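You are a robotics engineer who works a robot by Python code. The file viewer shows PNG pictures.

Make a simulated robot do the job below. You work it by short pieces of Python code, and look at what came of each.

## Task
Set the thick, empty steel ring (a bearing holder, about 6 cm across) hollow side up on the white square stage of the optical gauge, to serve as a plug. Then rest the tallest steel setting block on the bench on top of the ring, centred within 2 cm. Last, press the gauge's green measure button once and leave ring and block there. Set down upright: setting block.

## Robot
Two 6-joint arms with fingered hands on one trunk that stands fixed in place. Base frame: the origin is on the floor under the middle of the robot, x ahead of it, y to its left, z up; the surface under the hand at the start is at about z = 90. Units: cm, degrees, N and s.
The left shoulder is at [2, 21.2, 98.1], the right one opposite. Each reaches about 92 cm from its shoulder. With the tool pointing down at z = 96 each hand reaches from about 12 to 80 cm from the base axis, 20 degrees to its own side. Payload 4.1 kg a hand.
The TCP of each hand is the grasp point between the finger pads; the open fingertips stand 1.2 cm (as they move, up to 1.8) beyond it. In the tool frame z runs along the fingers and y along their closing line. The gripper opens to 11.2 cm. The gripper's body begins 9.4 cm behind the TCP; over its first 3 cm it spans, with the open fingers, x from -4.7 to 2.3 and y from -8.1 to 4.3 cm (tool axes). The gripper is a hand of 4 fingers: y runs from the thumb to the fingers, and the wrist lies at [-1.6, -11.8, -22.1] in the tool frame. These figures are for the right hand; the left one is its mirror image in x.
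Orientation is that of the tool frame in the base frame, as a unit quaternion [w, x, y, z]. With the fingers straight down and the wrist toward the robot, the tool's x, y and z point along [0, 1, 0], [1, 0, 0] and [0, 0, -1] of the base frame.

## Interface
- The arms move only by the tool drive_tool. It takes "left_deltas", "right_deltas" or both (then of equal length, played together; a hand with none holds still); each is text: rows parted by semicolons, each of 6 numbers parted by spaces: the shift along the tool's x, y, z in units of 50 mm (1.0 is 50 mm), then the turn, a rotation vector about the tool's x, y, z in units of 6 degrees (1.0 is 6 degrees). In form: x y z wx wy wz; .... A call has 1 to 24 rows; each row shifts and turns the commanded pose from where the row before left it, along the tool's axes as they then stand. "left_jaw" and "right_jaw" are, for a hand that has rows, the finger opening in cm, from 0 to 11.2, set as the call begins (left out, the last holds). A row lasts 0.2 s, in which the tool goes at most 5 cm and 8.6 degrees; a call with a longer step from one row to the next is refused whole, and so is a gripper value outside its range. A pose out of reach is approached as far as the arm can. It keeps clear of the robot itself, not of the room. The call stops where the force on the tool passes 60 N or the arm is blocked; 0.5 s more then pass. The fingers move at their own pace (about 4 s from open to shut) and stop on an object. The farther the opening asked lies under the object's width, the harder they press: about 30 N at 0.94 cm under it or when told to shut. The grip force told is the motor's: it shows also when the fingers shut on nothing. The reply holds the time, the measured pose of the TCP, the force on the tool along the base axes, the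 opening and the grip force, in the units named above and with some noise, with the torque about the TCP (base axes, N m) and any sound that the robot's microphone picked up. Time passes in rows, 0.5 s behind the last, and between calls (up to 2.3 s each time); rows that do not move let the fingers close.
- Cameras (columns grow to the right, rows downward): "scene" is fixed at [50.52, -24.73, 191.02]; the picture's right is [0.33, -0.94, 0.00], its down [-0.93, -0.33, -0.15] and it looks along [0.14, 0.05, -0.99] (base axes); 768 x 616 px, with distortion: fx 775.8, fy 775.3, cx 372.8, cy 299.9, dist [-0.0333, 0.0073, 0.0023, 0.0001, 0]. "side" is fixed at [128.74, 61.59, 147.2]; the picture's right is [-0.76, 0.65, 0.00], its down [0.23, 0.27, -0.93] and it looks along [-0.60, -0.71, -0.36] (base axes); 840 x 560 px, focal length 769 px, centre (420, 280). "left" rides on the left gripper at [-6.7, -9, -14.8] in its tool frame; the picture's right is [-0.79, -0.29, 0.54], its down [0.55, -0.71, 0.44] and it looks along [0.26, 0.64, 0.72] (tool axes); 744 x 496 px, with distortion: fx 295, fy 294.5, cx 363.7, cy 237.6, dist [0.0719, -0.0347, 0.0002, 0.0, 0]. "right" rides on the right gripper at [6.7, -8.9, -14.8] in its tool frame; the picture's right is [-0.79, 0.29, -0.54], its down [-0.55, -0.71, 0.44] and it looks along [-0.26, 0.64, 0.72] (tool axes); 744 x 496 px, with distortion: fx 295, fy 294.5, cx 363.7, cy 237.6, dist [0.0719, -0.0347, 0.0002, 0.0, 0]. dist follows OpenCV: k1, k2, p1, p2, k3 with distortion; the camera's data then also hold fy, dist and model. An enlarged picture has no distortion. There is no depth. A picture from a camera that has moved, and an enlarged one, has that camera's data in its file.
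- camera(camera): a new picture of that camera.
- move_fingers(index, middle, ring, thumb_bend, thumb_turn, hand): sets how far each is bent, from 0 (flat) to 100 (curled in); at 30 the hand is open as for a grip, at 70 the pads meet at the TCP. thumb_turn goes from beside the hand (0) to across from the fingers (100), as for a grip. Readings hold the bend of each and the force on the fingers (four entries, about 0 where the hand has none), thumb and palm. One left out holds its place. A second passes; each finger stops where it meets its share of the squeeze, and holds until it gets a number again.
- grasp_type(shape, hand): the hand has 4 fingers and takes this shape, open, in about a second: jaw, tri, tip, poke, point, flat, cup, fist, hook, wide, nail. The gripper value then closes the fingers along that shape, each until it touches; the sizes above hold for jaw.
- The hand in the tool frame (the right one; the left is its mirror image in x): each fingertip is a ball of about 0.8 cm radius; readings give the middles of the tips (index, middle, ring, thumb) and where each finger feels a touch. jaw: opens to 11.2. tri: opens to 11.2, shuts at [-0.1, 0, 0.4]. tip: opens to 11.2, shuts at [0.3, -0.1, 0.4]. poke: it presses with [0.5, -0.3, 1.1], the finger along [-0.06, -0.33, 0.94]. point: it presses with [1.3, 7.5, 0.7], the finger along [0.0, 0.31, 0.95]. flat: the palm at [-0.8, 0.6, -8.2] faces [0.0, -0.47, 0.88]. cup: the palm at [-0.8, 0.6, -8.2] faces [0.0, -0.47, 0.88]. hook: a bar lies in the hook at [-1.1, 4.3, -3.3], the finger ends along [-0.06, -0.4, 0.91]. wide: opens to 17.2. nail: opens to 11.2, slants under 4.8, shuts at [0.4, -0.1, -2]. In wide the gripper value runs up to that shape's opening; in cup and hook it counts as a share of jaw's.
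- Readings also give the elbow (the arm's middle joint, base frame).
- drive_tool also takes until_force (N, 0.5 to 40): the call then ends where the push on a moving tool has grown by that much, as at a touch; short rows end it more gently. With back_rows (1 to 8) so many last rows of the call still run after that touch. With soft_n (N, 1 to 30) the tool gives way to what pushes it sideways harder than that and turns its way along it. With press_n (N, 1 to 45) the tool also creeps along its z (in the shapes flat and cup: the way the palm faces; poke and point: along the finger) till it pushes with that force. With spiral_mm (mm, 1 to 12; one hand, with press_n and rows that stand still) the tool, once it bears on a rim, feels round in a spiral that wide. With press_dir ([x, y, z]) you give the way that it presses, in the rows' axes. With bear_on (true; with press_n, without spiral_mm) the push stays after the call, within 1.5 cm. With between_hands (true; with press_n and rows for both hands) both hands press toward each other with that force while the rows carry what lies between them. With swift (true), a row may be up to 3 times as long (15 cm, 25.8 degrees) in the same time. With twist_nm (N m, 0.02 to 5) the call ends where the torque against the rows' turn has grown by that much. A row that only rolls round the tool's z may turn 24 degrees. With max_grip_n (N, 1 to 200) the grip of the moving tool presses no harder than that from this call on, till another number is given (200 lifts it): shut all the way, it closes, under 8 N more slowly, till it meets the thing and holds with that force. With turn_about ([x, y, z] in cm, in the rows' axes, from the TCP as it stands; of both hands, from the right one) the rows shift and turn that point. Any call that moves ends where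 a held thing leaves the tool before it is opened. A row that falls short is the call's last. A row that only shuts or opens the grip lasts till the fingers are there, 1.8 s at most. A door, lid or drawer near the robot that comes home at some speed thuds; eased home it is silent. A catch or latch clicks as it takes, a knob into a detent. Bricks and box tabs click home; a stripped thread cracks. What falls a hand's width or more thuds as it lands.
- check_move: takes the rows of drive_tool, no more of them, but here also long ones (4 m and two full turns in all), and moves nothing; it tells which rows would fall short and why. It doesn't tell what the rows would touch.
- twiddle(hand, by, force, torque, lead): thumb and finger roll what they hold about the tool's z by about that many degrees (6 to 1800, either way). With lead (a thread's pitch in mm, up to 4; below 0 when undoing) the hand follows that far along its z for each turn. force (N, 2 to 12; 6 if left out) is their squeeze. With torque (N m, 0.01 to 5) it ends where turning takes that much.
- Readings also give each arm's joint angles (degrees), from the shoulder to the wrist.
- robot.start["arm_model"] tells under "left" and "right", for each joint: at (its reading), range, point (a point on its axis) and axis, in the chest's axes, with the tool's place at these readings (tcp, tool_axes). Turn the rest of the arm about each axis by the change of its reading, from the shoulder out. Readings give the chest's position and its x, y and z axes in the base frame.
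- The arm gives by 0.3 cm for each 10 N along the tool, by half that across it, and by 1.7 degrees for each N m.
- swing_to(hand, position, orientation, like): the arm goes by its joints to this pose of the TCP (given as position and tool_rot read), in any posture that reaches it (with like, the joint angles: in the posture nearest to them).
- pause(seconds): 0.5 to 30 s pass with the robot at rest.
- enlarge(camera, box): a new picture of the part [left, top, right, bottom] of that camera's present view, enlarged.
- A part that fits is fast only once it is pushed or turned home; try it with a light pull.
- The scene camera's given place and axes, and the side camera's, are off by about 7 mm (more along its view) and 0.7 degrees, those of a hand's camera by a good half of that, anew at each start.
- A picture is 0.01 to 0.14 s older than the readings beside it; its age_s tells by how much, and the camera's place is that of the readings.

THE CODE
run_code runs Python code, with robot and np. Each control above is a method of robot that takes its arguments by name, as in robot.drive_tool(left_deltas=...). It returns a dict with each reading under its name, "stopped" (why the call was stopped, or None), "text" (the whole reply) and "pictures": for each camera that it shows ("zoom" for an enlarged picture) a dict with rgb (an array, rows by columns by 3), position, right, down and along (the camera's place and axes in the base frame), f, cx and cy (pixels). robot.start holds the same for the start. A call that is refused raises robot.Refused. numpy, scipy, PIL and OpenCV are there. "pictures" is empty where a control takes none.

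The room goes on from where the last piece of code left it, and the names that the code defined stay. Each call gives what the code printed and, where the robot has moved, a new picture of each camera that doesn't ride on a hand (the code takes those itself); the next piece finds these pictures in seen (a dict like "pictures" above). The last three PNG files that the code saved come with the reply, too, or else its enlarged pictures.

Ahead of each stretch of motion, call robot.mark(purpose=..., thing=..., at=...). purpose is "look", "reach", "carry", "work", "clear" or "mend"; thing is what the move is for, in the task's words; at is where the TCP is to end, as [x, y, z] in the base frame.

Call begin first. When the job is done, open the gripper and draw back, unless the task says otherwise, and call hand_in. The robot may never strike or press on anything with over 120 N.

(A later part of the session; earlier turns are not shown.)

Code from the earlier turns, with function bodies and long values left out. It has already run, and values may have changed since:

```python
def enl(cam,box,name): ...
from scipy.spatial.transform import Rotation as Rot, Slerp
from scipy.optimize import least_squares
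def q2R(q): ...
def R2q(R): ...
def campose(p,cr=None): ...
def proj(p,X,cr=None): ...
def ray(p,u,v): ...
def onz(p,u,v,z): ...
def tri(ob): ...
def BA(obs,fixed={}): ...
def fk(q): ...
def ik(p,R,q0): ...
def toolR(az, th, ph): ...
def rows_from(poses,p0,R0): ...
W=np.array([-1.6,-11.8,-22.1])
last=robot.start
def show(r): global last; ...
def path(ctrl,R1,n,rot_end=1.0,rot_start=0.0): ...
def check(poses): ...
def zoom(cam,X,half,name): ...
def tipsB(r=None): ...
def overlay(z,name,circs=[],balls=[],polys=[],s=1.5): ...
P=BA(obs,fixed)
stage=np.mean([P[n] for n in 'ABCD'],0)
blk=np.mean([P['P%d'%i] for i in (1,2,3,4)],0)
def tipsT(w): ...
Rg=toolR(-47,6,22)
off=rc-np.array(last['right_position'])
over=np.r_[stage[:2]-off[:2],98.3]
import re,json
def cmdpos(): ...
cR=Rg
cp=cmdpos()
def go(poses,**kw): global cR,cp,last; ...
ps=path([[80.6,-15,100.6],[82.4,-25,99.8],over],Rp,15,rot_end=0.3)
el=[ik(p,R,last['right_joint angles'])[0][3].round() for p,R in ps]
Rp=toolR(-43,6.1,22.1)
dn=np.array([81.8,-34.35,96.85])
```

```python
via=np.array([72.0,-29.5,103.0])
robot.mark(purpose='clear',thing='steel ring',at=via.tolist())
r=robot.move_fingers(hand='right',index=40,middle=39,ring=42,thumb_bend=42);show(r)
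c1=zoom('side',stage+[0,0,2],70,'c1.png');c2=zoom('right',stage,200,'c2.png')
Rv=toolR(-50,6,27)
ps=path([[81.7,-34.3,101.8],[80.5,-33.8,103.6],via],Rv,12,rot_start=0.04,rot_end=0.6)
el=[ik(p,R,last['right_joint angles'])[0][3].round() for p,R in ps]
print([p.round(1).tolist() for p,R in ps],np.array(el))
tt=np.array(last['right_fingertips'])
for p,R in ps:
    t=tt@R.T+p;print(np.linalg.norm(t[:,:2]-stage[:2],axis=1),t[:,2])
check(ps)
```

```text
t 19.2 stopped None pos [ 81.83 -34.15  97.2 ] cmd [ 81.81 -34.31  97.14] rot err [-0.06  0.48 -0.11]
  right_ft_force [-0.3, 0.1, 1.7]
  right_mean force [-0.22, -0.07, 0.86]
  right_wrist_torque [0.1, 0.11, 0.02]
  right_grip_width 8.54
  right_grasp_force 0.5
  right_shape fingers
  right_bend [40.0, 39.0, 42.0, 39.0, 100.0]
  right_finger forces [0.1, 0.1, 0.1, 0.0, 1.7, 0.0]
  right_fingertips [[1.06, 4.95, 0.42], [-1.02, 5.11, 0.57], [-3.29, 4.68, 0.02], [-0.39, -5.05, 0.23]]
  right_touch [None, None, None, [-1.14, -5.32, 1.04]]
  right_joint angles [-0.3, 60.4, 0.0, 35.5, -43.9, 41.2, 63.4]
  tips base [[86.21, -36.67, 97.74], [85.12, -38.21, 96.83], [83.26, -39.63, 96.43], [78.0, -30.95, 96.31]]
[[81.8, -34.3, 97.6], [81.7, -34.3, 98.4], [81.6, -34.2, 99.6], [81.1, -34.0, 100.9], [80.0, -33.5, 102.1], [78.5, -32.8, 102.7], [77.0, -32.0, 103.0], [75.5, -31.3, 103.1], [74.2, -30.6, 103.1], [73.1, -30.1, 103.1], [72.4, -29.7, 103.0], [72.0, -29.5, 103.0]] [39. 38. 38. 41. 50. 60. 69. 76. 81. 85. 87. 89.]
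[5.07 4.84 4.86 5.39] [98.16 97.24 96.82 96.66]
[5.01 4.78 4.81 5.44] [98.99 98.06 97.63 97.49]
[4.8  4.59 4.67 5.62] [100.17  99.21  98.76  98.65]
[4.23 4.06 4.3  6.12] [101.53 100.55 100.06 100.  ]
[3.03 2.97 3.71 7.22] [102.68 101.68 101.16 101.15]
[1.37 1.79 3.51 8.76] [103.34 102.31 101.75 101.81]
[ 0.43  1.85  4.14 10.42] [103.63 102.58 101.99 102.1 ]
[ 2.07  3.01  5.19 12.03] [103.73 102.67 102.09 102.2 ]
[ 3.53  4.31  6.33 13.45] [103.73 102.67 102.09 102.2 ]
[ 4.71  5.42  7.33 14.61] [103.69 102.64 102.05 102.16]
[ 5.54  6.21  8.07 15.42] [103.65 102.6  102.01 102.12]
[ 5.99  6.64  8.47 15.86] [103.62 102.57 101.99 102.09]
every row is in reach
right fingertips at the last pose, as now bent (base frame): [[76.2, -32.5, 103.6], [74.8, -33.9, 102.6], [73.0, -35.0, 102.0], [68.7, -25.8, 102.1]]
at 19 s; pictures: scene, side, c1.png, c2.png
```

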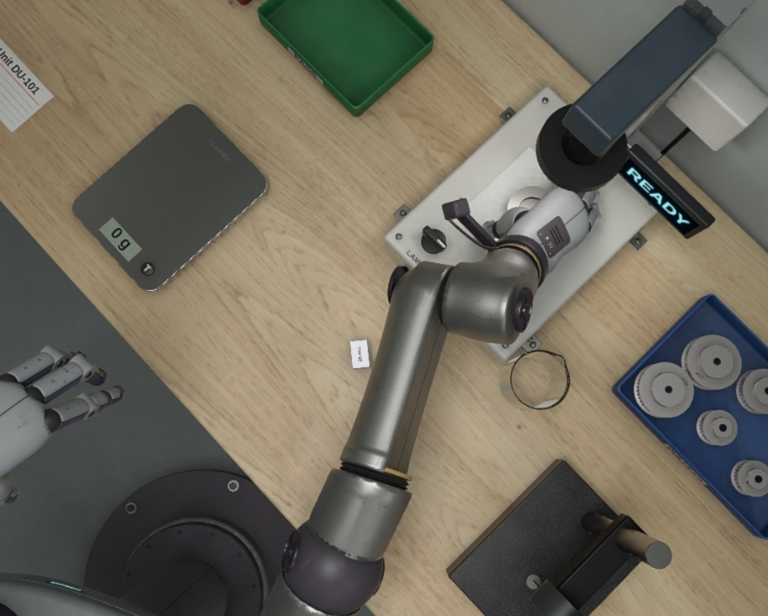

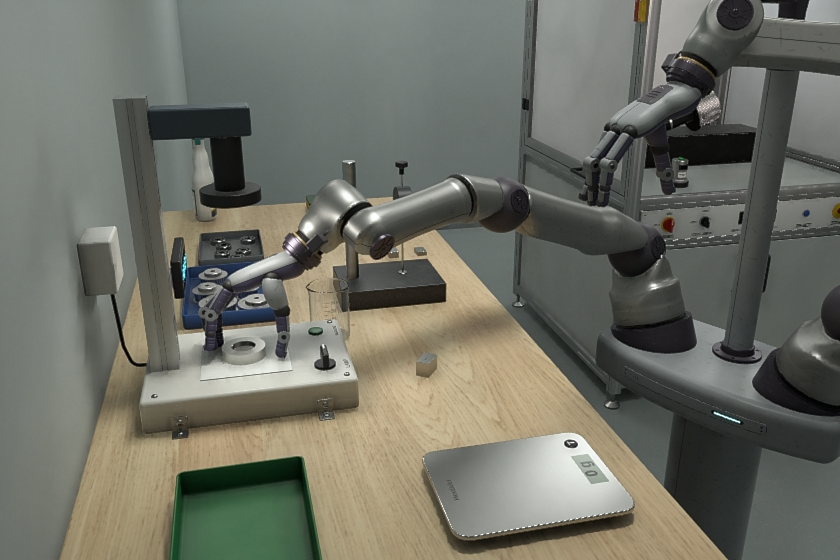

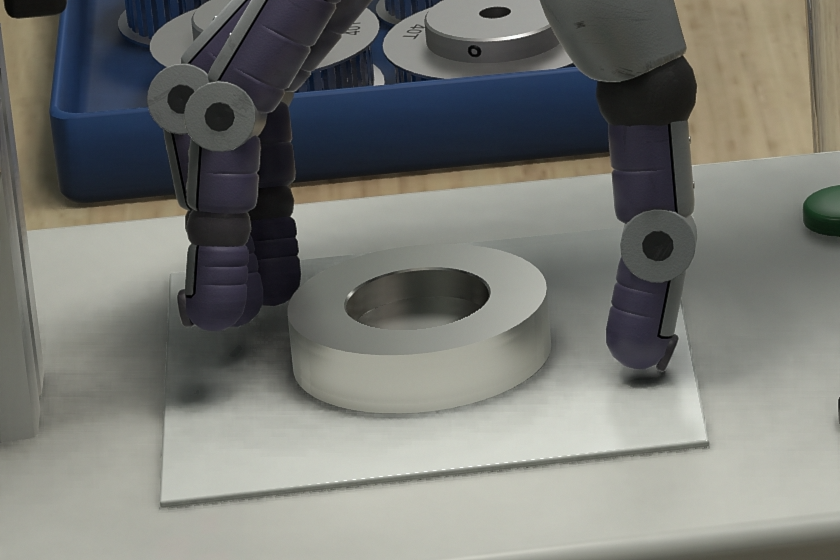

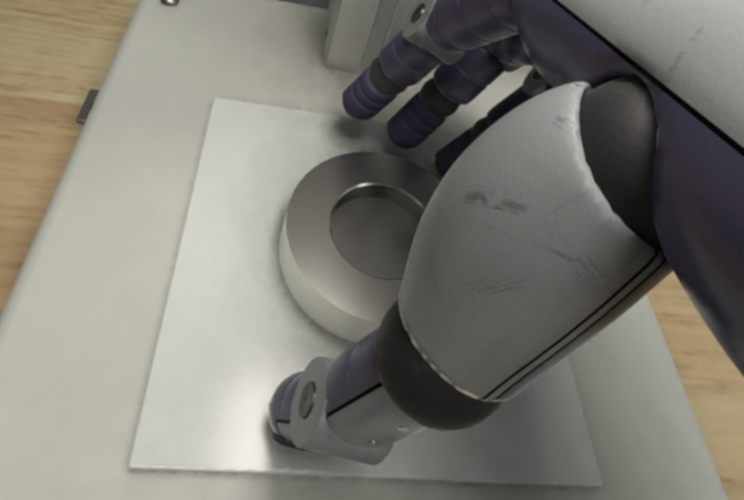

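```python
def trace(ps,q):
    for p,R in ps:
        q,e=ik(p,R,q);pts=fk(q)[2];print(p.round(1),q.round(0),round(e,2),'elb',pts[3].round(0),'wr',pts[5].round(0))
    return q
azb=np.degrees(np.arctan2(*(P['P1']+P['P2']-P['P3']-P['P4'])[1::-1]))-90;print(azb)
sv=(cp,cR)
for th,ph in [(3,30)]:
    cp,cR=sv
    q=trace(ps,last['right_joint angles']);cp,cR=ps[-1]
    Rb=toolR(azb,th,ph)
    p2=path([[63,-24.5,103],[57.5,-20.8,100],[57.4,-20.9,91.9]],Rb,12,rot_end=.7);print();q=trace(p2,q);cp,cR=p2[-1]
    p3=path([[57.5,-21,104],[70,-29,104],[81.3,-35.3,100]],toolR(-60,th,ph),12);print();q=trace(p3,q)
cp,cR=sv
```

```text
-64.76836048594141
[ 81.8 -34.3  97.6] [ -0.  59.   0.  39. -46.  39.  66.] 0.0 elb [ 36. -27. 113.] wr [ 65. -32. 116.]
[ 81.7 -34.3  98.4] [ -1.  59.   0.  38. -45.  40.  66.] 0.0 elb [ 36. -27. 114.] wr [ 65. -32. 117.]
[ 81.6 -34.2  99.6] [ -1.  58.   0.  38. -45.  41.  67.] 0.0 elb [ 36. -26. 114.] wr [ 64. -32. 118.]
[ 81.1 -34.  100.9] [ -2.  55.   0.  41. -47.  41.  70.] 0.0 elb [ 35. -27. 115.] wr [ 64. -32. 119.]
[ 80.  -33.5 102.1] [ -2.  51.   0.  50. -53.  39.  78.] 0.0 elb [ 33. -27. 118.] wr [ 63. -31. 120.]
[ 78.5 -32.8 102.7] [ -3.  46.   0.  60. -60.  36.  88.] 0.0 elb [ 31. -28. 120.] wr [ 61. -30. 120.]
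[ 77. -32. 103.] [ -3.  42.   0.  69. -67.  35.  98.] 0.0 elb [ 30. -29. 122.] wr [ 59. -29. 121.]
[ 75.5 -31.3 103.1] [ -3.  39.   0.  76. -71.  34. 104.] 0.0 elb [ 28. -29. 124.] wr [ 58. -28. 121.]
[ 74.2 -30.6 103.1] [ -4.  37.   0.  81. -75.  33. 109.] 0.0 elb [ 27. -29. 125.] wr [ 57. -27. 121.]
[ 73.1 -30.1 103.1] [ -4.  35.   0.  85. -78.  33. 113.] 0.0 elb [ 26. -30. 125.] wr [ 55. -27. 121.]
[ 72.4 -29.7 103. ] [ -4.  34.   0.  87. -81.  33. 115.] 0.0 elb [ 26. -30. 126.] wr [ 55. -27. 121.]
[ 72.  -29.5 103. ] [ -4.  33.   0.  89. -82.  33. 117.] 0.0 elb [ 25. -30. 126.] wr [ 54. -26. 121.]

[ 71.4 -29.2 103. ] [ -5.  32.   0.  91. -83.  33. 119.] 0.0 elb [ 25. -30. 127.] wr [ 54. -26. 121.]
[ 70.3 -28.5 103. ] [ -5.  31.   0.  94. -86.  35. 124.] 0.0 elb [ 24. -30. 127.] wr [ 53. -25. 121.]
[ 68.7 -27.6 102.8] [ -6.  29.   0.  99. -89.  36. 130.] 0.0 elb [ 23. -30. 128.] wr [ 51. -24. 120.]
[ 66.7 -26.5 102.6] [ -8.  27.   0. 104. -91.  39. 136.] 0.0 elb [ 22. -30. 129.] wr [ 49. -22. 120.]
[ 64.5 -25.2 102. ] [-10.  25.   0. 109. -94.  41. 143.] 0.0 elb [ 21. -29. 130.] wr [ 47. -20. 120.]
[ 62.3 -23.9 101.1] [-12.  23.   0. 115. -96.  45. 151.] 0.0 elb [ 20. -29. 130.] wr [ 45. -18. 119.]
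[ 60.3 -22.6  99.6] [-14.  23.   0. 120. -97.  47. 158.] 0.0 elb [ 19. -29. 130.] wr [ 43. -17. 117.]
[ 58.8 -21.7  97.7] [ -14.   24.    0.  124. -100.   49.  165.] 0.0 elb [ 20. -28. 130.] wr [ 42. -15. 115.]
[ 57.9 -21.2  95.7] [ -14.   25.    0.  127. -104.   50.  171.] 0.0 elb [ 20. -28. 130.] wr [ 41. -15. 113.]
[ 57.5 -21.   93.9] [ -13.   26.    0.  128. -105.   50.  172.] 0.51 elb [ 21. -28. 130.] wr [ 41. -15. 112.]
[ 57.4 -20.9  92.6] [ -13.   27.    0.  128. -105.   50.  172.] 0.95 elb [ 22. -28. 129.] wr [ 42. -15. 111.]
[ 57.4 -20.9  91.9] [ -13.   28.    0.  128. -105.   50.  172.] 1.18 elb [ 22. -28. 129.] wr [ 42. -15. 111.]

[ 57.4 -20.9  92.9] [ -13.   27.    0.  128. -105.   50.  172.] 0.83 elb [ 22. -28. 129.] wr [ 41. -15. 111.]
[ 57.7 -21.1  94.8] [ -13.   25.    0.  128. -106.   50.  172.] 0.15 elb [ 21. -28. 130.] wr [ 41. -15. 113.]
[ 58.6 -21.7  97.3] [ -14.   23.    0.  125. -102.   49.  166.] 0.0 elb [ 20. -28. 130.] wr [ 42. -16. 115.]
[ 60.5 -22.9  99.8] [-13.  23.   0. 119. -97.  47. 158.] 0.0 elb [ 19. -29. 130.] wr [ 44. -17. 117.]
[ 63.4 -24.7 101.5] [-11.  25.   0. 111. -93.  45. 149.] 0.0 elb [ 21. -29. 130.] wr [ 47. -19. 119.]
[ 66.9 -26.8 102.3] [ -9.  28.   0. 103. -89.  43. 141.] 0.0 elb [ 22. -29. 129.] wr [ 50. -21. 120.]
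[ 70.3 -28.9 102.4] [ -7.  32.   0.  93. -84.  41. 133.] 0.0 elb [ 25. -29. 127.] wr [ 53. -24. 120.]
[ 73.6 -30.9 102. ] [ -5.  37.   0.  83. -79.  39. 124.] 0.0 elb [ 27. -29. 125.] wr [ 57. -26. 120.]
[ 76.5 -32.6 101.4] [ -3.  42.   0.  73. -73.  39. 115.] 0.0 elb [ 30. -28. 122.] wr [ 59. -28. 119.]
[ 78.8 -33.9 100.8] [ -2.  48.   0.  62. -67.  40. 107.] 0.0 elb [ 32. -28. 120.] wr [ 62. -29. 119.]
[ 80.4 -34.8 100.3] [ -2.  52.   0.  52. -61.  41.  99.] 0.0 elb [ 34. -27. 117.] wr [ 63. -30. 118.]
[ 81.3 -35.3 100. ] [ -1.  55.   0.  46. -57.  43.  94.] 0.0 elb [ 35. -27. 115.] wr [ 64. -30. 118.]
at 19 s; pictures: none, as the robot has not moved
```

```python
for th,ph in [(3,30),(3,27),(4,26),(5,25),(6,24),(7,22),(8,22),(9,20),(10,18),(11,16),(12,14)]:
    Rb=toolR(azb,th,ph)
    q,e=ik(np.array([57.4,-20.9,91.8]),Rb,[-13,27,0,128,-105,50,165])
    w=toolR(0,th,ph)@W; o=np.degrees(np.arctan2(-w[1],-w[0]))
    q2,e2=ik(np.array([80.7,-34.5,100.0]),toolR(-10-o,th,ph),last['right_joint angles'])
    print(th,ph,q.round(),round(e,2),'| az',round(-10-o),q2.round(),round(e2,2),(tipsT(2.15)@Rb.T)[:,2])
```

```text
3 30 [ -13.   28.    0.  128. -105.   50.  172.] 1.21 | az -54 [ -1.  52.   0.  52. -56.  37.  90.] 0.0 [ 0.19 -0.79 -1.42 -0.33]
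3 27 [ -13.   29.    0.  128. -105.   51.  172.] 0.3 | az -52 [ -1.  55.   0.  44. -49.  42.  79.] 0.0 [ 0.14 -0.75 -1.28 -0.33]
4 26 [ -14.   29.    0.  128. -105.   52.  172.] 0.09 | az -50 [ -1.  55.   0.  44. -50.  42.  78.] 0.0 [ 0.15 -0.7  -1.19 -0.37]
5 25 [ -14.   30.    0.  128. -104.   54.  171.] 0.0 | az -49 [ -1.  55.   0.  45. -50.  41.  76.] 0.0 [ 0.17 -0.65 -1.11 -0.4 ]
6 24 [ -15.   30.    0.  127. -103.   55.  170.] 0.0 | az -47 [ -1.  54.   0.  45. -51.  40.  75.] 0.0 [ 0.18 -0.6  -1.03 -0.44]
7 22 [ -16.   31.    0.  126. -100.   56.  167.] 0.0 | az -45 [ -1.  55.   0.  44. -50.  40.  70.] 0.0 [ 0.18 -0.54 -0.9  -0.47]
8 22 [ -16.   31.    0.  126. -101.   57.  168.] 0.0 | az -44 [ -1.  54.   0.  47. -53.  38.  73.] 0.0 [ 0.21 -0.51 -0.86 -0.51]
9 20 [-17.  32.   0. 125. -98.  59. 165.] 0.0 | az -41 [ -1.  54.   0.  46. -52.  38.  69.] 0.0 [ 0.21 -0.44 -0.73 -0.54]
10 18 [-18.  33.   0. 124. -96.  60. 162.] 0.0 | az -39 [ -1.  54.   0.  46. -51.  38.  65.] 0.0 [ 0.21 -0.37 -0.6  -0.58]
11 16 [-19.  34.   0. 122. -94.  62. 160.] 0.0 | az -36 [ -1.  54.   0.  46. -51.  37.  62.] 0.0 [ 0.21 -0.31 -0.46 -0.61]
12 14 [-20.  35.   0. 121. -92.  64. 157.] 0.0 | az -33 [ -1.  54.   0.  46. -51.  37.  59.] 0.0 [ 0.21 -0.24 -0.33 -0.65]
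at 19 s; pictures: none, as the robot has not moved
```

```python
Rv=toolR(-48,8,23)
ps=path([[81.6,-34.3,101.6],[80.2,-33.7,103.6],via],Rv,12,rot_start=0.03,rot_end=0.4)
el=[ik(p,R,last['right_joint angles'])[0][3].round() for p,R in ps];print(np.array(el))
Rb=toolR(azb,7,21)
tb=tipsT(2.15)@Rb.T; cb=(tb[3]+(tb[0]+tb[1])/2)/2; print(cb,tb[:,2])
gb=np.r_[blk[:2]-cb[:2],91.78]
print(robot.check_move(right_deltas=rows_from([ps[-1],(gb,Rb)],cp,cR))['text'])
if min(el)>=32 and check(ps):
    r=go(ps)
    hb=gb+[0,0,4.2]
    robot.mark(purpose='reach',thing='tallest steel setting block',at=hb.tolist())
    r=robot.grasp_type(shape='tri',hand='right');show(r)
    p2=path([[63,-24.5,103],[57.6,-20.9,101],hb],Rb,12,rot_end=.8)
    if check(p2):
        r=go(p2,right_jaw=4.2)
        d1=zoom('side',blk+[0,0,1.5],60,'d1.png');d2=zoom('right',blk+[0,0,1],150,'d2.png');d3=zoom('scene',stage+[0,0,1.6],80,'d3.png')
```

```text
[39. 39. 40. 44. 52. 60. 68. 74. 80. 83. 86. 87.]
[ 0.06  0.01 -0.33] [ 0.17 -0.52 -0.85 -0.48]
every row is in reach
right fingertips at the last pose, as now bent (base frame): [[60.6, -24.7, 92.5], [58.9, -25.8, 91.7], [56.7, -26.4, 91.3], [55.1, -16.4, 91.0]]
every row is in reach
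right fingertips at the last pose, as now bent (base frame): [[76.3, -32.3, 103.7], [74.9, -33.8, 102.9], [73.1, -35.0, 102.3], [68.6, -26.0, 102.0]]
t 21.9 stopped None pos [ 72.07 -29.31 103.  ] cmd [ 72.  -29.5 103. ] rot err [-0.11  0.49 -0.07]
  right_ft_force [-0.7, 0.7, -0.7]
  right_wrist_torque [-0.02, -0.02, -0.01]
  right_grip_width 8.24
  right_grasp_force 0.2
  right_shape fingers
  right_bend [40.0, 39.0, 42.0, 41.0, 100.0]
  right_finger forces [0.0, 0.0, 0.1, 0.1, 0.0, 0.1]
  right_fingertips [[1.06, 4.95, 0.42], [-1.02, 5.11, 0.57], [-3.27, 4.67, -0.04], [-0.47, -4.7, 0.31]]
  right_joint angles [-5.5, 34.2, 0.0, 86.1, -79.3, 36.2, 110.1]
  right joints allow a turn about the tool's z of [40.0, -40.0]
  tips base [[76.2, -32.19, 103.69], [75.0, -33.65, 102.78], [73.02, -34.9, 102.42], [68.76, -26.11, 101.9]]
t 22.8 stopped None pos [ 72.07 -29.32 103.01] cmd [ 72.  -29.5 103. ] rot err [-0.01  0.53 -0.05]
  right_ft_force [-0.3, 0.1, 0.1]
  right_wrist_torque [-0.01, -0.04, 0.01]
  right_grip_width 10.73
  right_grasp_force 0.2
  right_shape tri
  right_bend [30.0, 30.0, 90.0, 33.0, 98.0]
  right_finger forces [0.0, 0.0, 0.0, 0.0, 0.0, 0.0]
  right_fingertips [[1.19, 6.29, 0.34], [-1.14, 6.31, 0.52], [-2.82, -1.81, -3.85], [-0.03, -6.37, 0.15]]
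  right_joint angles [-5.5, 34.3, 0.0, 86.0, -79.0, 36.2, 109.8]
  tips base [[77.14, -33.12, 103.99], [75.7, -34.63, 102.94], [67.62, -30.47, 105.22], [67.88, -24.62, 102.01]]
every row is in reach
right fingertips at the last pose, as now bent (base frame): [[61.3, -25.9, 97.0], [59.4, -26.9, 96.1], [52.9, -20.6, 98.6], [54.8, -15.0, 95.2]]
t 25.7 stopped None pos [ 57.53 -20.66  96.02] cmd [ 57.44 -20.85  95.98] rot err [ 0.16  0.48 -0.25]
  right_ft_force [0.3, 0.1, 0.1]
  right_wrist_torque [0.0, 0.02, 0.02]
  right_grip_width 4.27
  right_grasp_force 0.0
  right_shape tri
  right_bend [55.0, 55.0, 94.0, 54.0, 100.0]
  right_finger forces [0.0, 0.1, 0.0, 0.0, 0.0, 0.0]
  right_fingertips [[0.89, 2.94, 0.37], [-1.08, 2.98, 0.37], [-2.7, -2.2, -4.57], [-0.06, -2.91, 0.21]]
  right_joint angles [-19.3, 27.6, 0.0, 121.0, -90.0, 57.3, 155.7]
  right joints allow a turn about the tool's z of [70.0, -60.0]
  tips base [[59.64, -22.9, 96.33], [58.02, -23.79, 95.64], [52.69, -20.08, 99.07], [56.33, -18.06, 95.47]]
at 26 s; pictures: scene, side, d1.png, d2.png, d3.png
```

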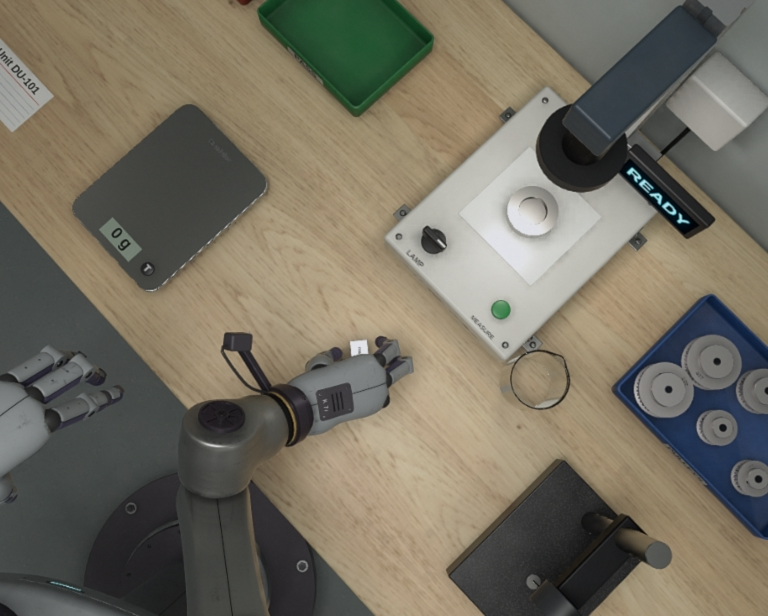

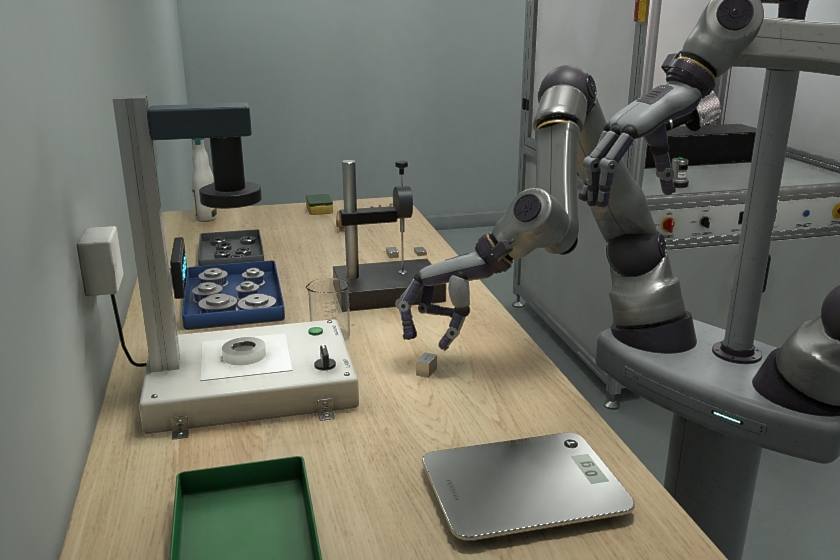

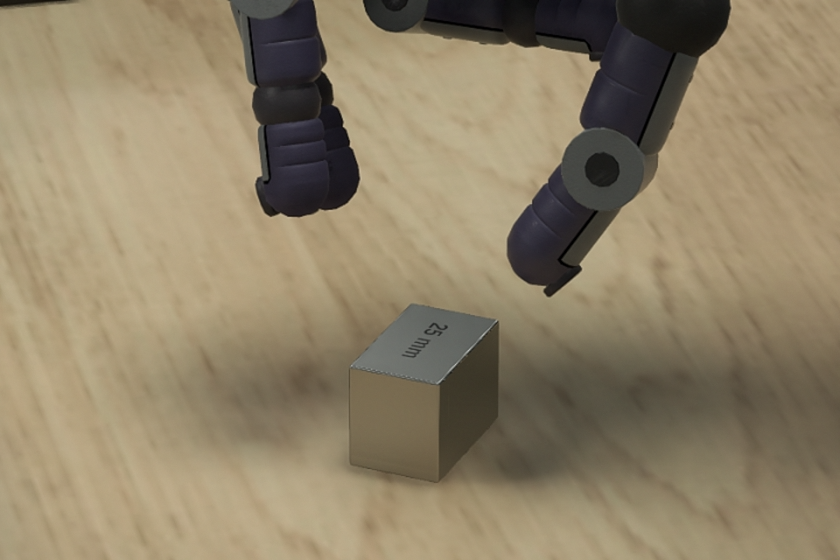

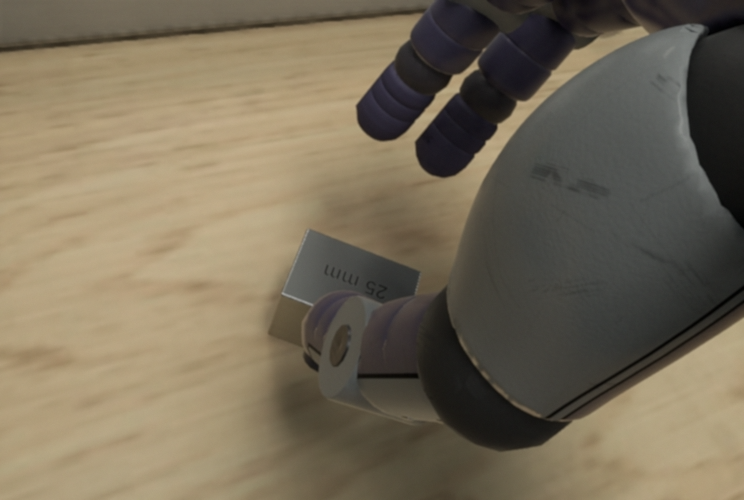

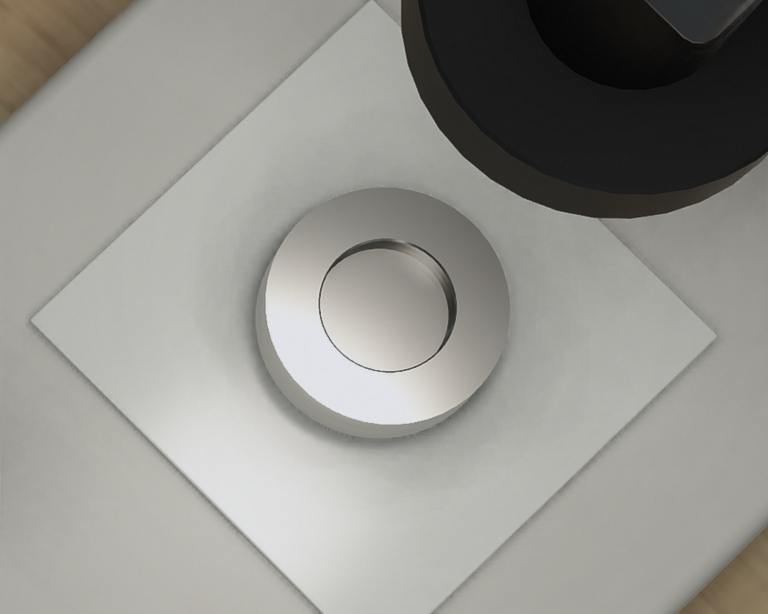

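```python
zt=stage[2]+1.6
RC=onz(d3,388,305.5,zt);print('ring',RC,tri([(d3,388,305.5),(c1,418,298)]))
BP=[P['P%d'%i] for i in (1,2,3,4)]
d4=zoom('scene',blk+[0,0,1.5],60,'d4.png')
T=tipsB()
for z,n in((d1,'o1.png'),(d2,'o2.png'),(d4,'o3.png')): overlay(z,n,[],T,[BP])
ub=np.array([np.cos(np.radians(azb+90)),np.sin(np.radians(azb+90)),0]);vb=np.array([np.cos(np.radians(azb)),np.sin(np.radians(azb)),0])
print((T-blk)@ub,(T-blk)@vb)
```

```text
ring [ 81.51 -35.35  96.76] [ 81.49 -35.33  96.81]
[ 1.05 -0.79 -4.03  0.13] [ 2.78  2.9  -2.73 -3.01]
at 26 s; pictures: o1.png, o2.png, o3.png
```

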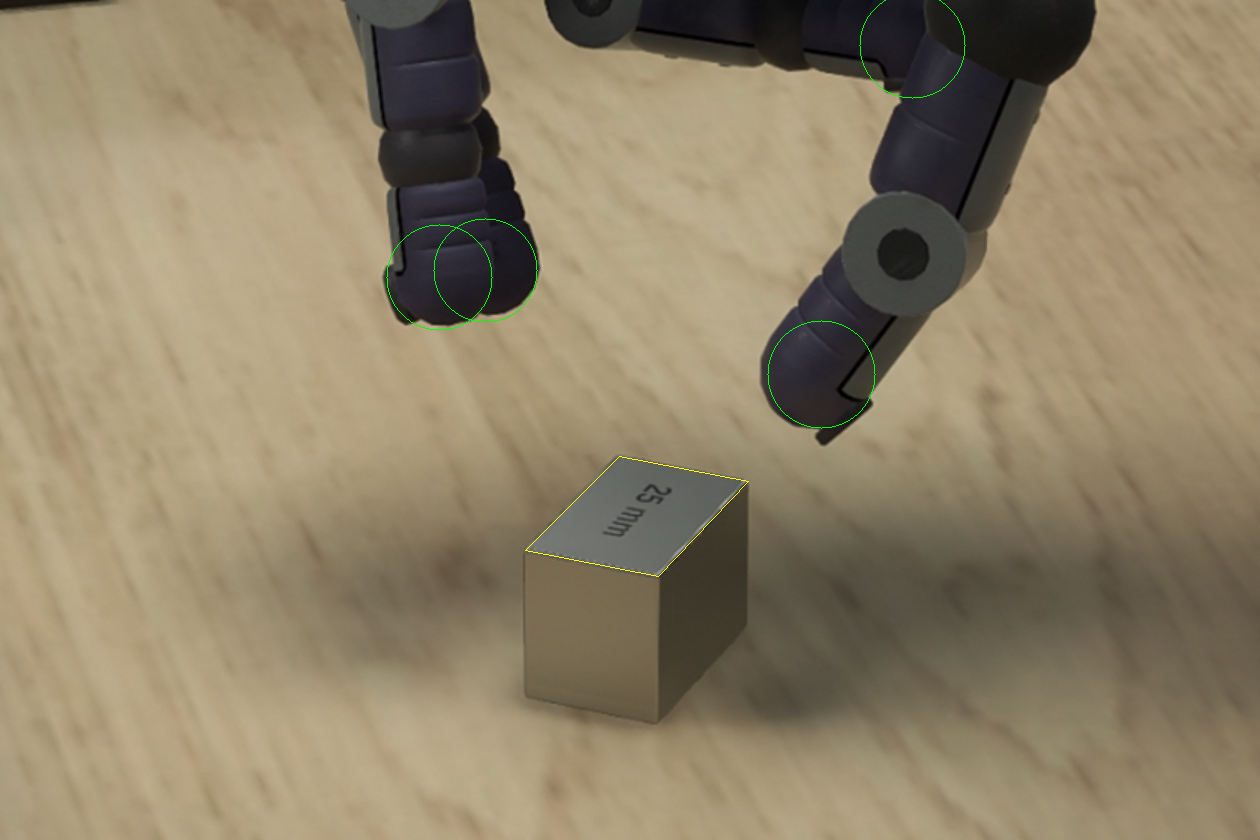

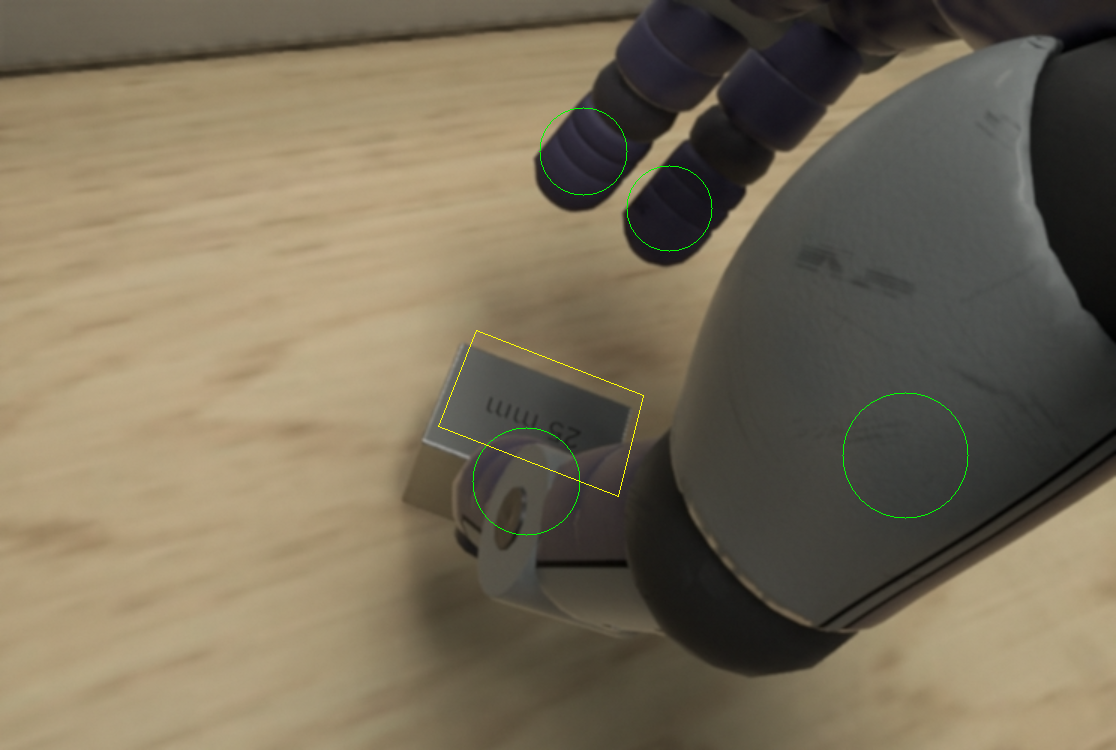

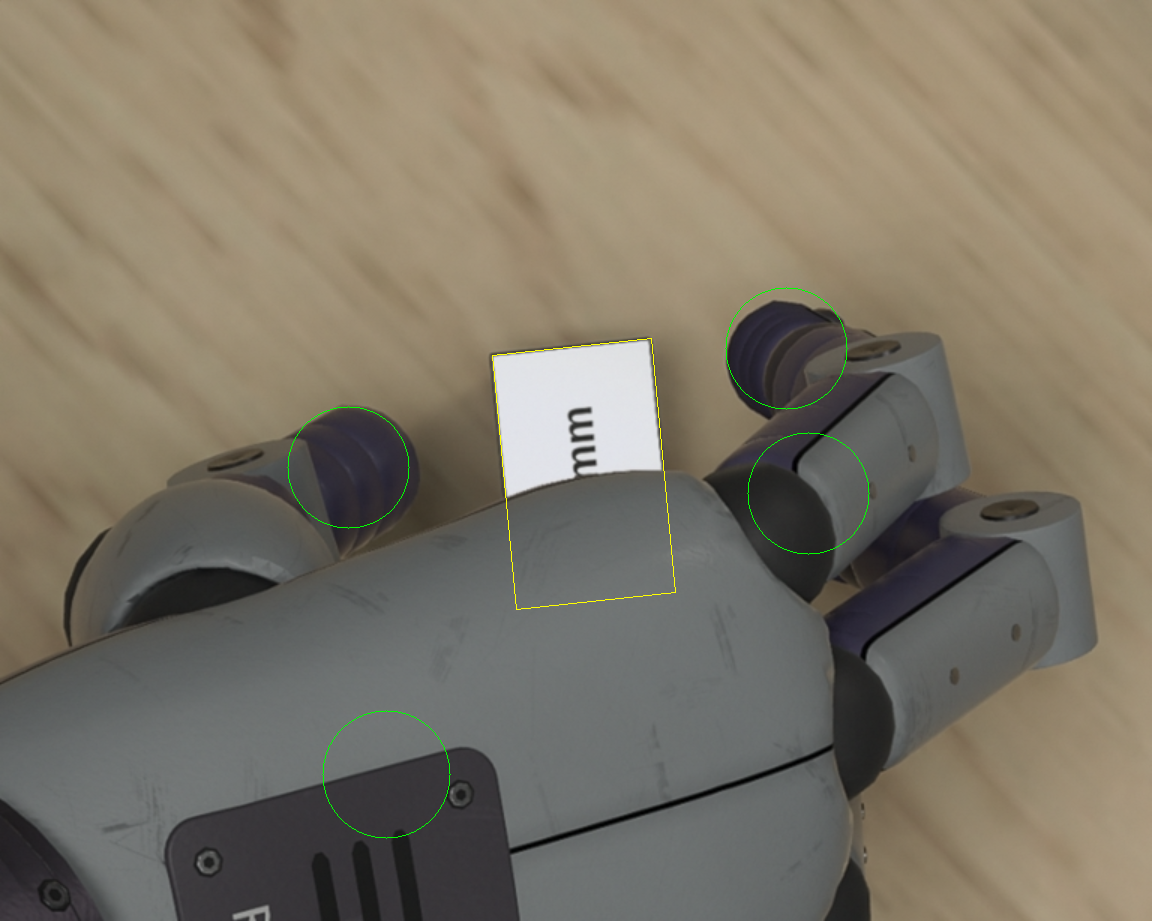

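```python
gb=np.array([57.44,-20.92,91.8])
ps=path([gb],Rb,6)
robot.mark(purpose='reach',thing='tallest steel setting block',at=gb.tolist())
r=go(ps)
if not r['stopped'] and np.linalg.norm(np.array(r['right_position'])-gb)<.4:
    r=go([(cp,cR)]*2,right_jaw=0.8,max_grip_n=12)
d1=zoom('side',blk+[0,0,0],50,'d1.png');d2=zoom('right',blk+[0,0,0],130,'d2.png');d4=zoom('scene',blk,50,'d4.png')
```

```text
t 27.3 stopped None pos [ 57.51 -20.91  92.11] cmd [ 57.44 -20.92  91.8 ] rot err [ 0.16  0.48 -0.25]
  right_ft_force [0.3, 0.1, -0.3]
  right_wrist_torque [0.02, 0.01, -0.02]
  right_grip_width 4.27
  right_grasp_force 0.1
  right_shape tri
  right_bend [55.0, 55.0, 94.0, 54.0, 100.0]
  right_finger forces [0.1, 0.1, 0.0, 0.1, 0.0, 0.1]
  right_fingertips [[0.89, 2.94, 0.37], [-1.08, 2.98, 0.37], [-2.7, -2.2, -4.57], [-0.06, -2.91, 0.21]]
  right_joint angles [-16.3, 31.0, 0.0, 124.1, -97.0, 56.3, 163.5]
  right joints allow a turn about the tool's z of [60.0, -50.0]
  tips base [[59.62, -23.15, 92.42], [58.0, -24.04, 91.73], [52.67, -20.33, 95.16], [56.31, -18.31, 91.56]]
t 29.0 stopped None pos [ 57.51 -20.9   92.1 ] cmd [ 57.44 -20.92  91.8 ] rot err [ 0.16  0.48 -0.25]
  right_ft_force [0.5, 0.3, 0.8]
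  right_mean force [-0.13, 0.19, 0.16]
  right_wrist_torque [0.04, 0.0, 0.0]
  right_grip_width 1.93
  right_grasp_force 12.1
  right_shape tri
  right_bend [65.0, 65.0, 100.0, 62.0, 100.0]
  right_finger forces [6.0, 4.1, 0.0, 0.0, 10.1, 0.0]
  right_fingertips [[0.69, 1.45, 0.4], [-1.06, 1.5, 0.36], [-2.69, -2.47, -5.9], [0.09, -1.86, 0.32]]
  right_touch [[0.77, 1.06, 0.4], [-1.08, 0.82, 0.3], None, [0.0, -1.23, 0.37]]
  right_joint angles [-16.3, 31.0, 0.0, 124.1, -96.9, 56.2, 163.5]
  right joints allow a turn about the tool's z of [60.0, -50.0]
  tips base [[58.84, -21.89, 92.14], [57.39, -22.69, 91.57], [52.08, -20.14, 96.36], [56.92, -19.17, 91.62]]
at 29 s; pictures: scene, side, d1.png, d2.png, d4.png
```

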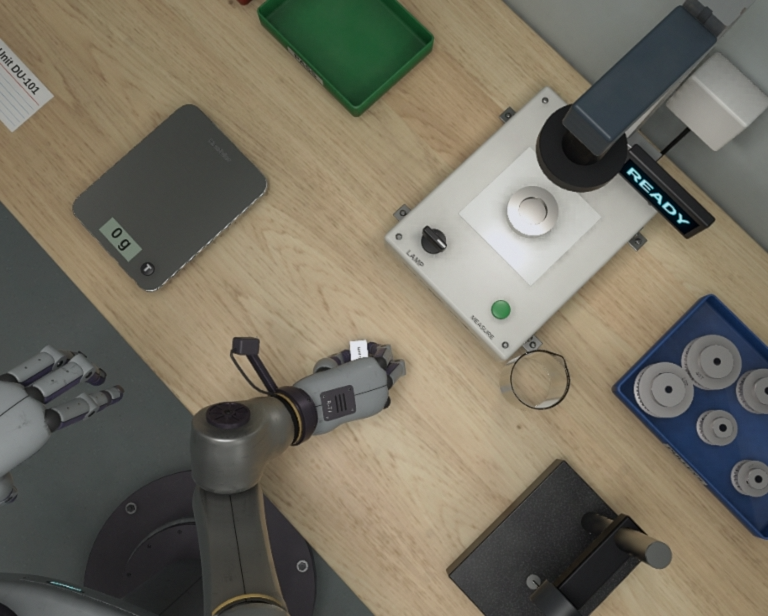

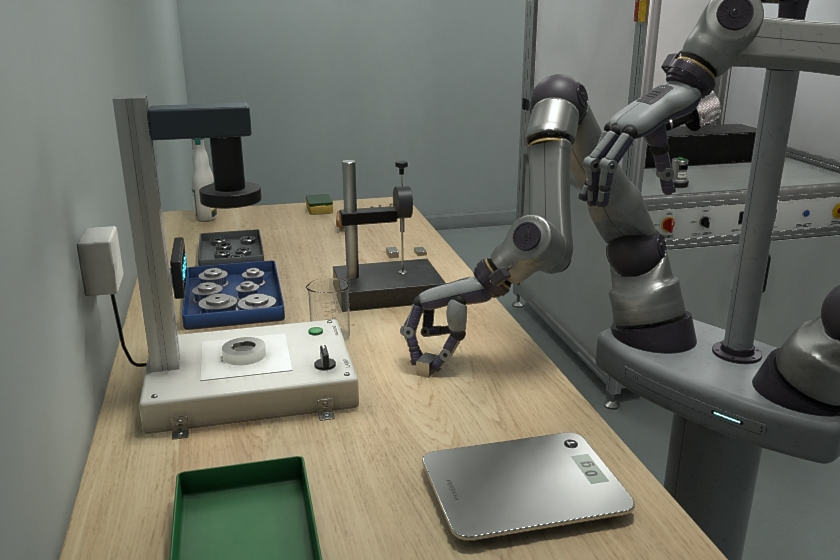

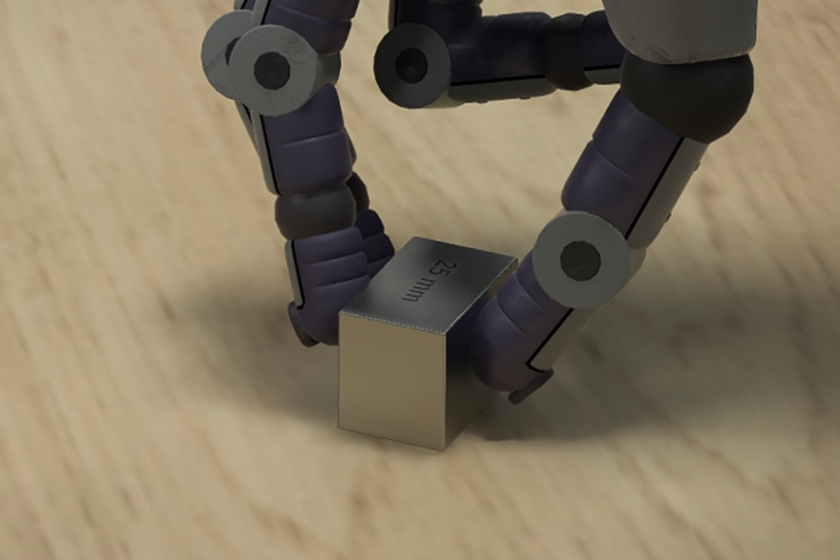

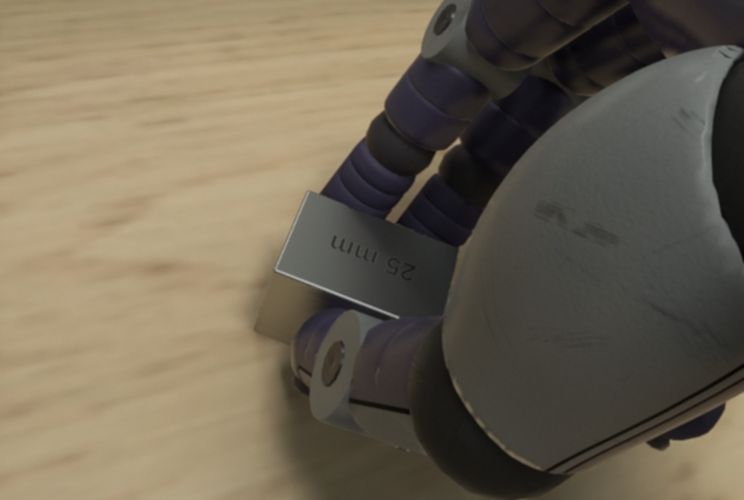

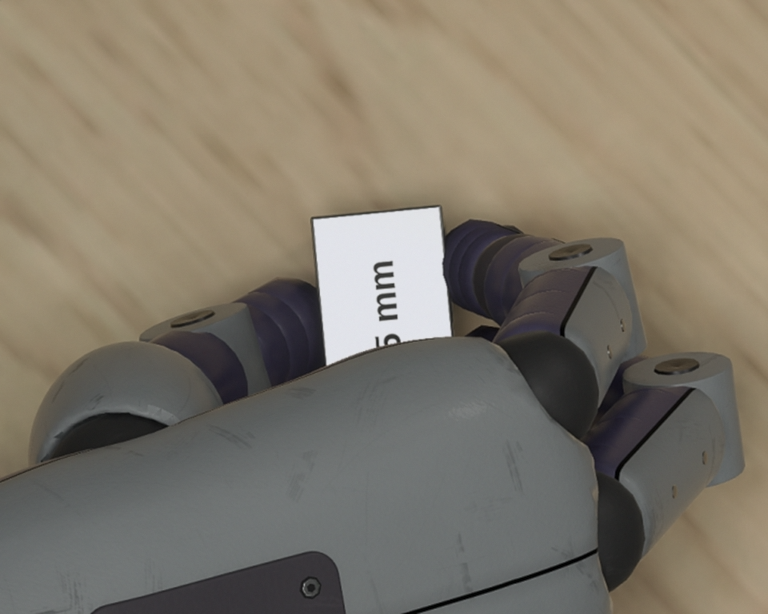

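```python
a_,b_,h_=1.71,1.075,2.5
BC={'P1':[a_,b_,0],'P2':[a_,-b_,0],'P3':[-a_,-b_,0],'P4':[-a_,b_,0],'Q1':[a_,b_,-h_],'Q2':[a_,-b_,-h_],'Q3':[-a_,-b_,-h_],'Q4':[-a_,b_,-h_]}
def fitblock(ob,c0,yaw0):
    def r(x):
        R=Rot.from_euler('ZYX',x[3:],degrees=True).as_matrix()
        return np.concatenate([proj(p,x[:3]+R@BC[n])-[u,v] for n,p,u,v in ob])
    s=least_squares(r,np.r_[c0,yaw0,0,0]);print('fit',s.x,'rms',np.sqrt(np.mean(s.fun**2)).round(2));return s.x
x=fitblock([('P2',d1,339,312),('P1',d1,445,335),('P4',d1,518,257),('P3',d1,414,236),('Q1',d1,444,451),('Q2',d1,338,428),('P1',d4,312,217),('P2',d4,441,206)],blk,25)
pm=np.array(last['right_position']);Rm=q2R(last['right_tool_rot'])
bt=Rm.T@(x[:3]-pm);print(bt)
azp=-46
Rq=toolR(azp,7,21.3)
vq=np.array([np.cos(np.radians(azp)),np.sin(np.radians(azp)),0])
tgt=RC+[0,0,2.5]-1.1*vq
pl=tgt-Rq@bt;print(tgt,pl)
ps=path([[57.4,-20.9,106],[62,-24,104.5],[78.5,-33.6,104.5],pl+[0,0,1.2]],Rq,20,rot_start=0.08,rot_end=.8)
q=last['right_joint angles'];el=[]
for p,R in ps:
    q,e=ik(p,R,q);el.append(q[3]);print(p.round(1),q.round())
if min(el)>=33 and check(ps):
    robot.mark(purpose='carry',thing='tallest steel setting block',at=pl.tolist())
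    r=go(ps)
    e1=zoom('side',RC+[0,0,2],50,'e1.png');e2=zoom('right',RC+[0,0,2],130,'e2.png');e3=zoom('scene',RC+[0,0,2],50,'e3.png')
```

```text
fit [ 57.48 -20.77  92.49  25.14   0.66  -0.81] rms 0.75
[ 0.17 -0.09 -0.37]
[ 80.75 -34.55  99.26] [ 80.82 -34.67  98.87]
[ 57.4 -20.9  92.3] [-17.  31.   0. 125. -98.  57. 164.]
[ 57.5 -20.9  93.2] [-17.  30.   0. 124. -96.  57. 163.]
[ 57.5 -21.   94.5] [-18.  29.   0. 123. -94.  57. 160.]
[ 57.6 -21.1  96. ] [-18.  27.   0. 122. -93.  56. 157.]
[ 58.  -21.3  97.8] [-19.  26.   0. 121. -91.  56. 152.]
[ 58.6 -21.7  99.7] [-19.  24.   0. 118. -89.  55. 147.]
[ 59.8 -22.4 101.5] [-18.  24.   0. 114. -87.  53. 141.]
[ 61.6 -23.5 102.8] [-16.  24.   0. 110. -86.  51. 135.]
[ 63.7 -24.8 103.5] [-14.  25.   0. 105. -84.  48. 129.]
[ 65.9 -26.1 103.8] [-12.  27.   0. 100. -83.  46. 123.]
[ 68.2 -27.5 103.9] [-10.  30.   0.  94. -81.  43. 117.]
[ 70.4 -28.8 103.8] [ -8.  32.   0.  88. -78.  40. 111.]
[ 72.5 -30.  103.5] [ -6.  36.   0.  82. -74.  39. 104.]
[ 74.4 -31.1 103.2] [ -5.  39.   0.  75. -69.  37.  96.]
[ 76.2 -32.1 102.7] [ -4.  42.   0.  68. -64.  38.  89.]
[ 77.7 -33.  102.2] [ -3.  46.   0.  60. -59.  39.  83.]
[ 79.  -33.7 101.7] [ -3.  50.   0.  53. -56.  40.  78.]
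[ 79.9 -34.2 101.1] [ -2.  53.   0.  47. -53.  42.  74.]
[ 80.5 -34.5 100.5] [ -2.  55.   0.  42. -51.  43.  71.]
[ 80.8 -34.7 100.1] [ -2.  56.   0.  40. -50.  43.  70.]
every row is in reach
right fingertips at the last pose, as now bent (base frame): [[82.5, -35.2, 100.1], [81.3, -36.4, 99.5], [75.4, -35.7, 104.3], [79.7, -33.2, 99.6]]
t 33.4 stopped None pos [ 80.75 -34.64  99.97] cmd [ 80.82 -34.67 100.07] rot err [-0.17  0.63 -0.15]
  right_ft_force [0.0, 0.2, -1.1]
  right_wrist_torque [0.0, 0.02, 0.01]
  right_grip_width 1.88
  right_grasp_force 12.0
  right_shape tri
  right_bend [65.0, 65.0, 100.0, 62.0, 100.0]
  right_finger forces [5.8, 4.1, 0.0, 0.0, 9.9, 0.0]
  right_fingertips [[0.69, 1.45, 0.4], [-1.06, 1.5, 0.36], [-2.79, -2.43, -6.18], [0.09, -1.86, 0.32]]
  right_touch [[0.79, 0.97, 0.38], [-1.1, 0.91, 0.27], None, [0.01, -1.31, 0.27]]
  right_joint angles [-1.8, 58.0, 0.0, 36.7, -48.3, 45.3, 68.0]
  right joints allow a turn about the tool's z of [0.0, -20.0]
  tips base [[82.33, -35.14, 100.01], [81.22, -36.37, 99.44], [75.23, -35.83, 104.45], [79.63, -33.19, 99.49]]
at 33 s; pictures: scene, side, e1.png, e2.png, e3.png
```

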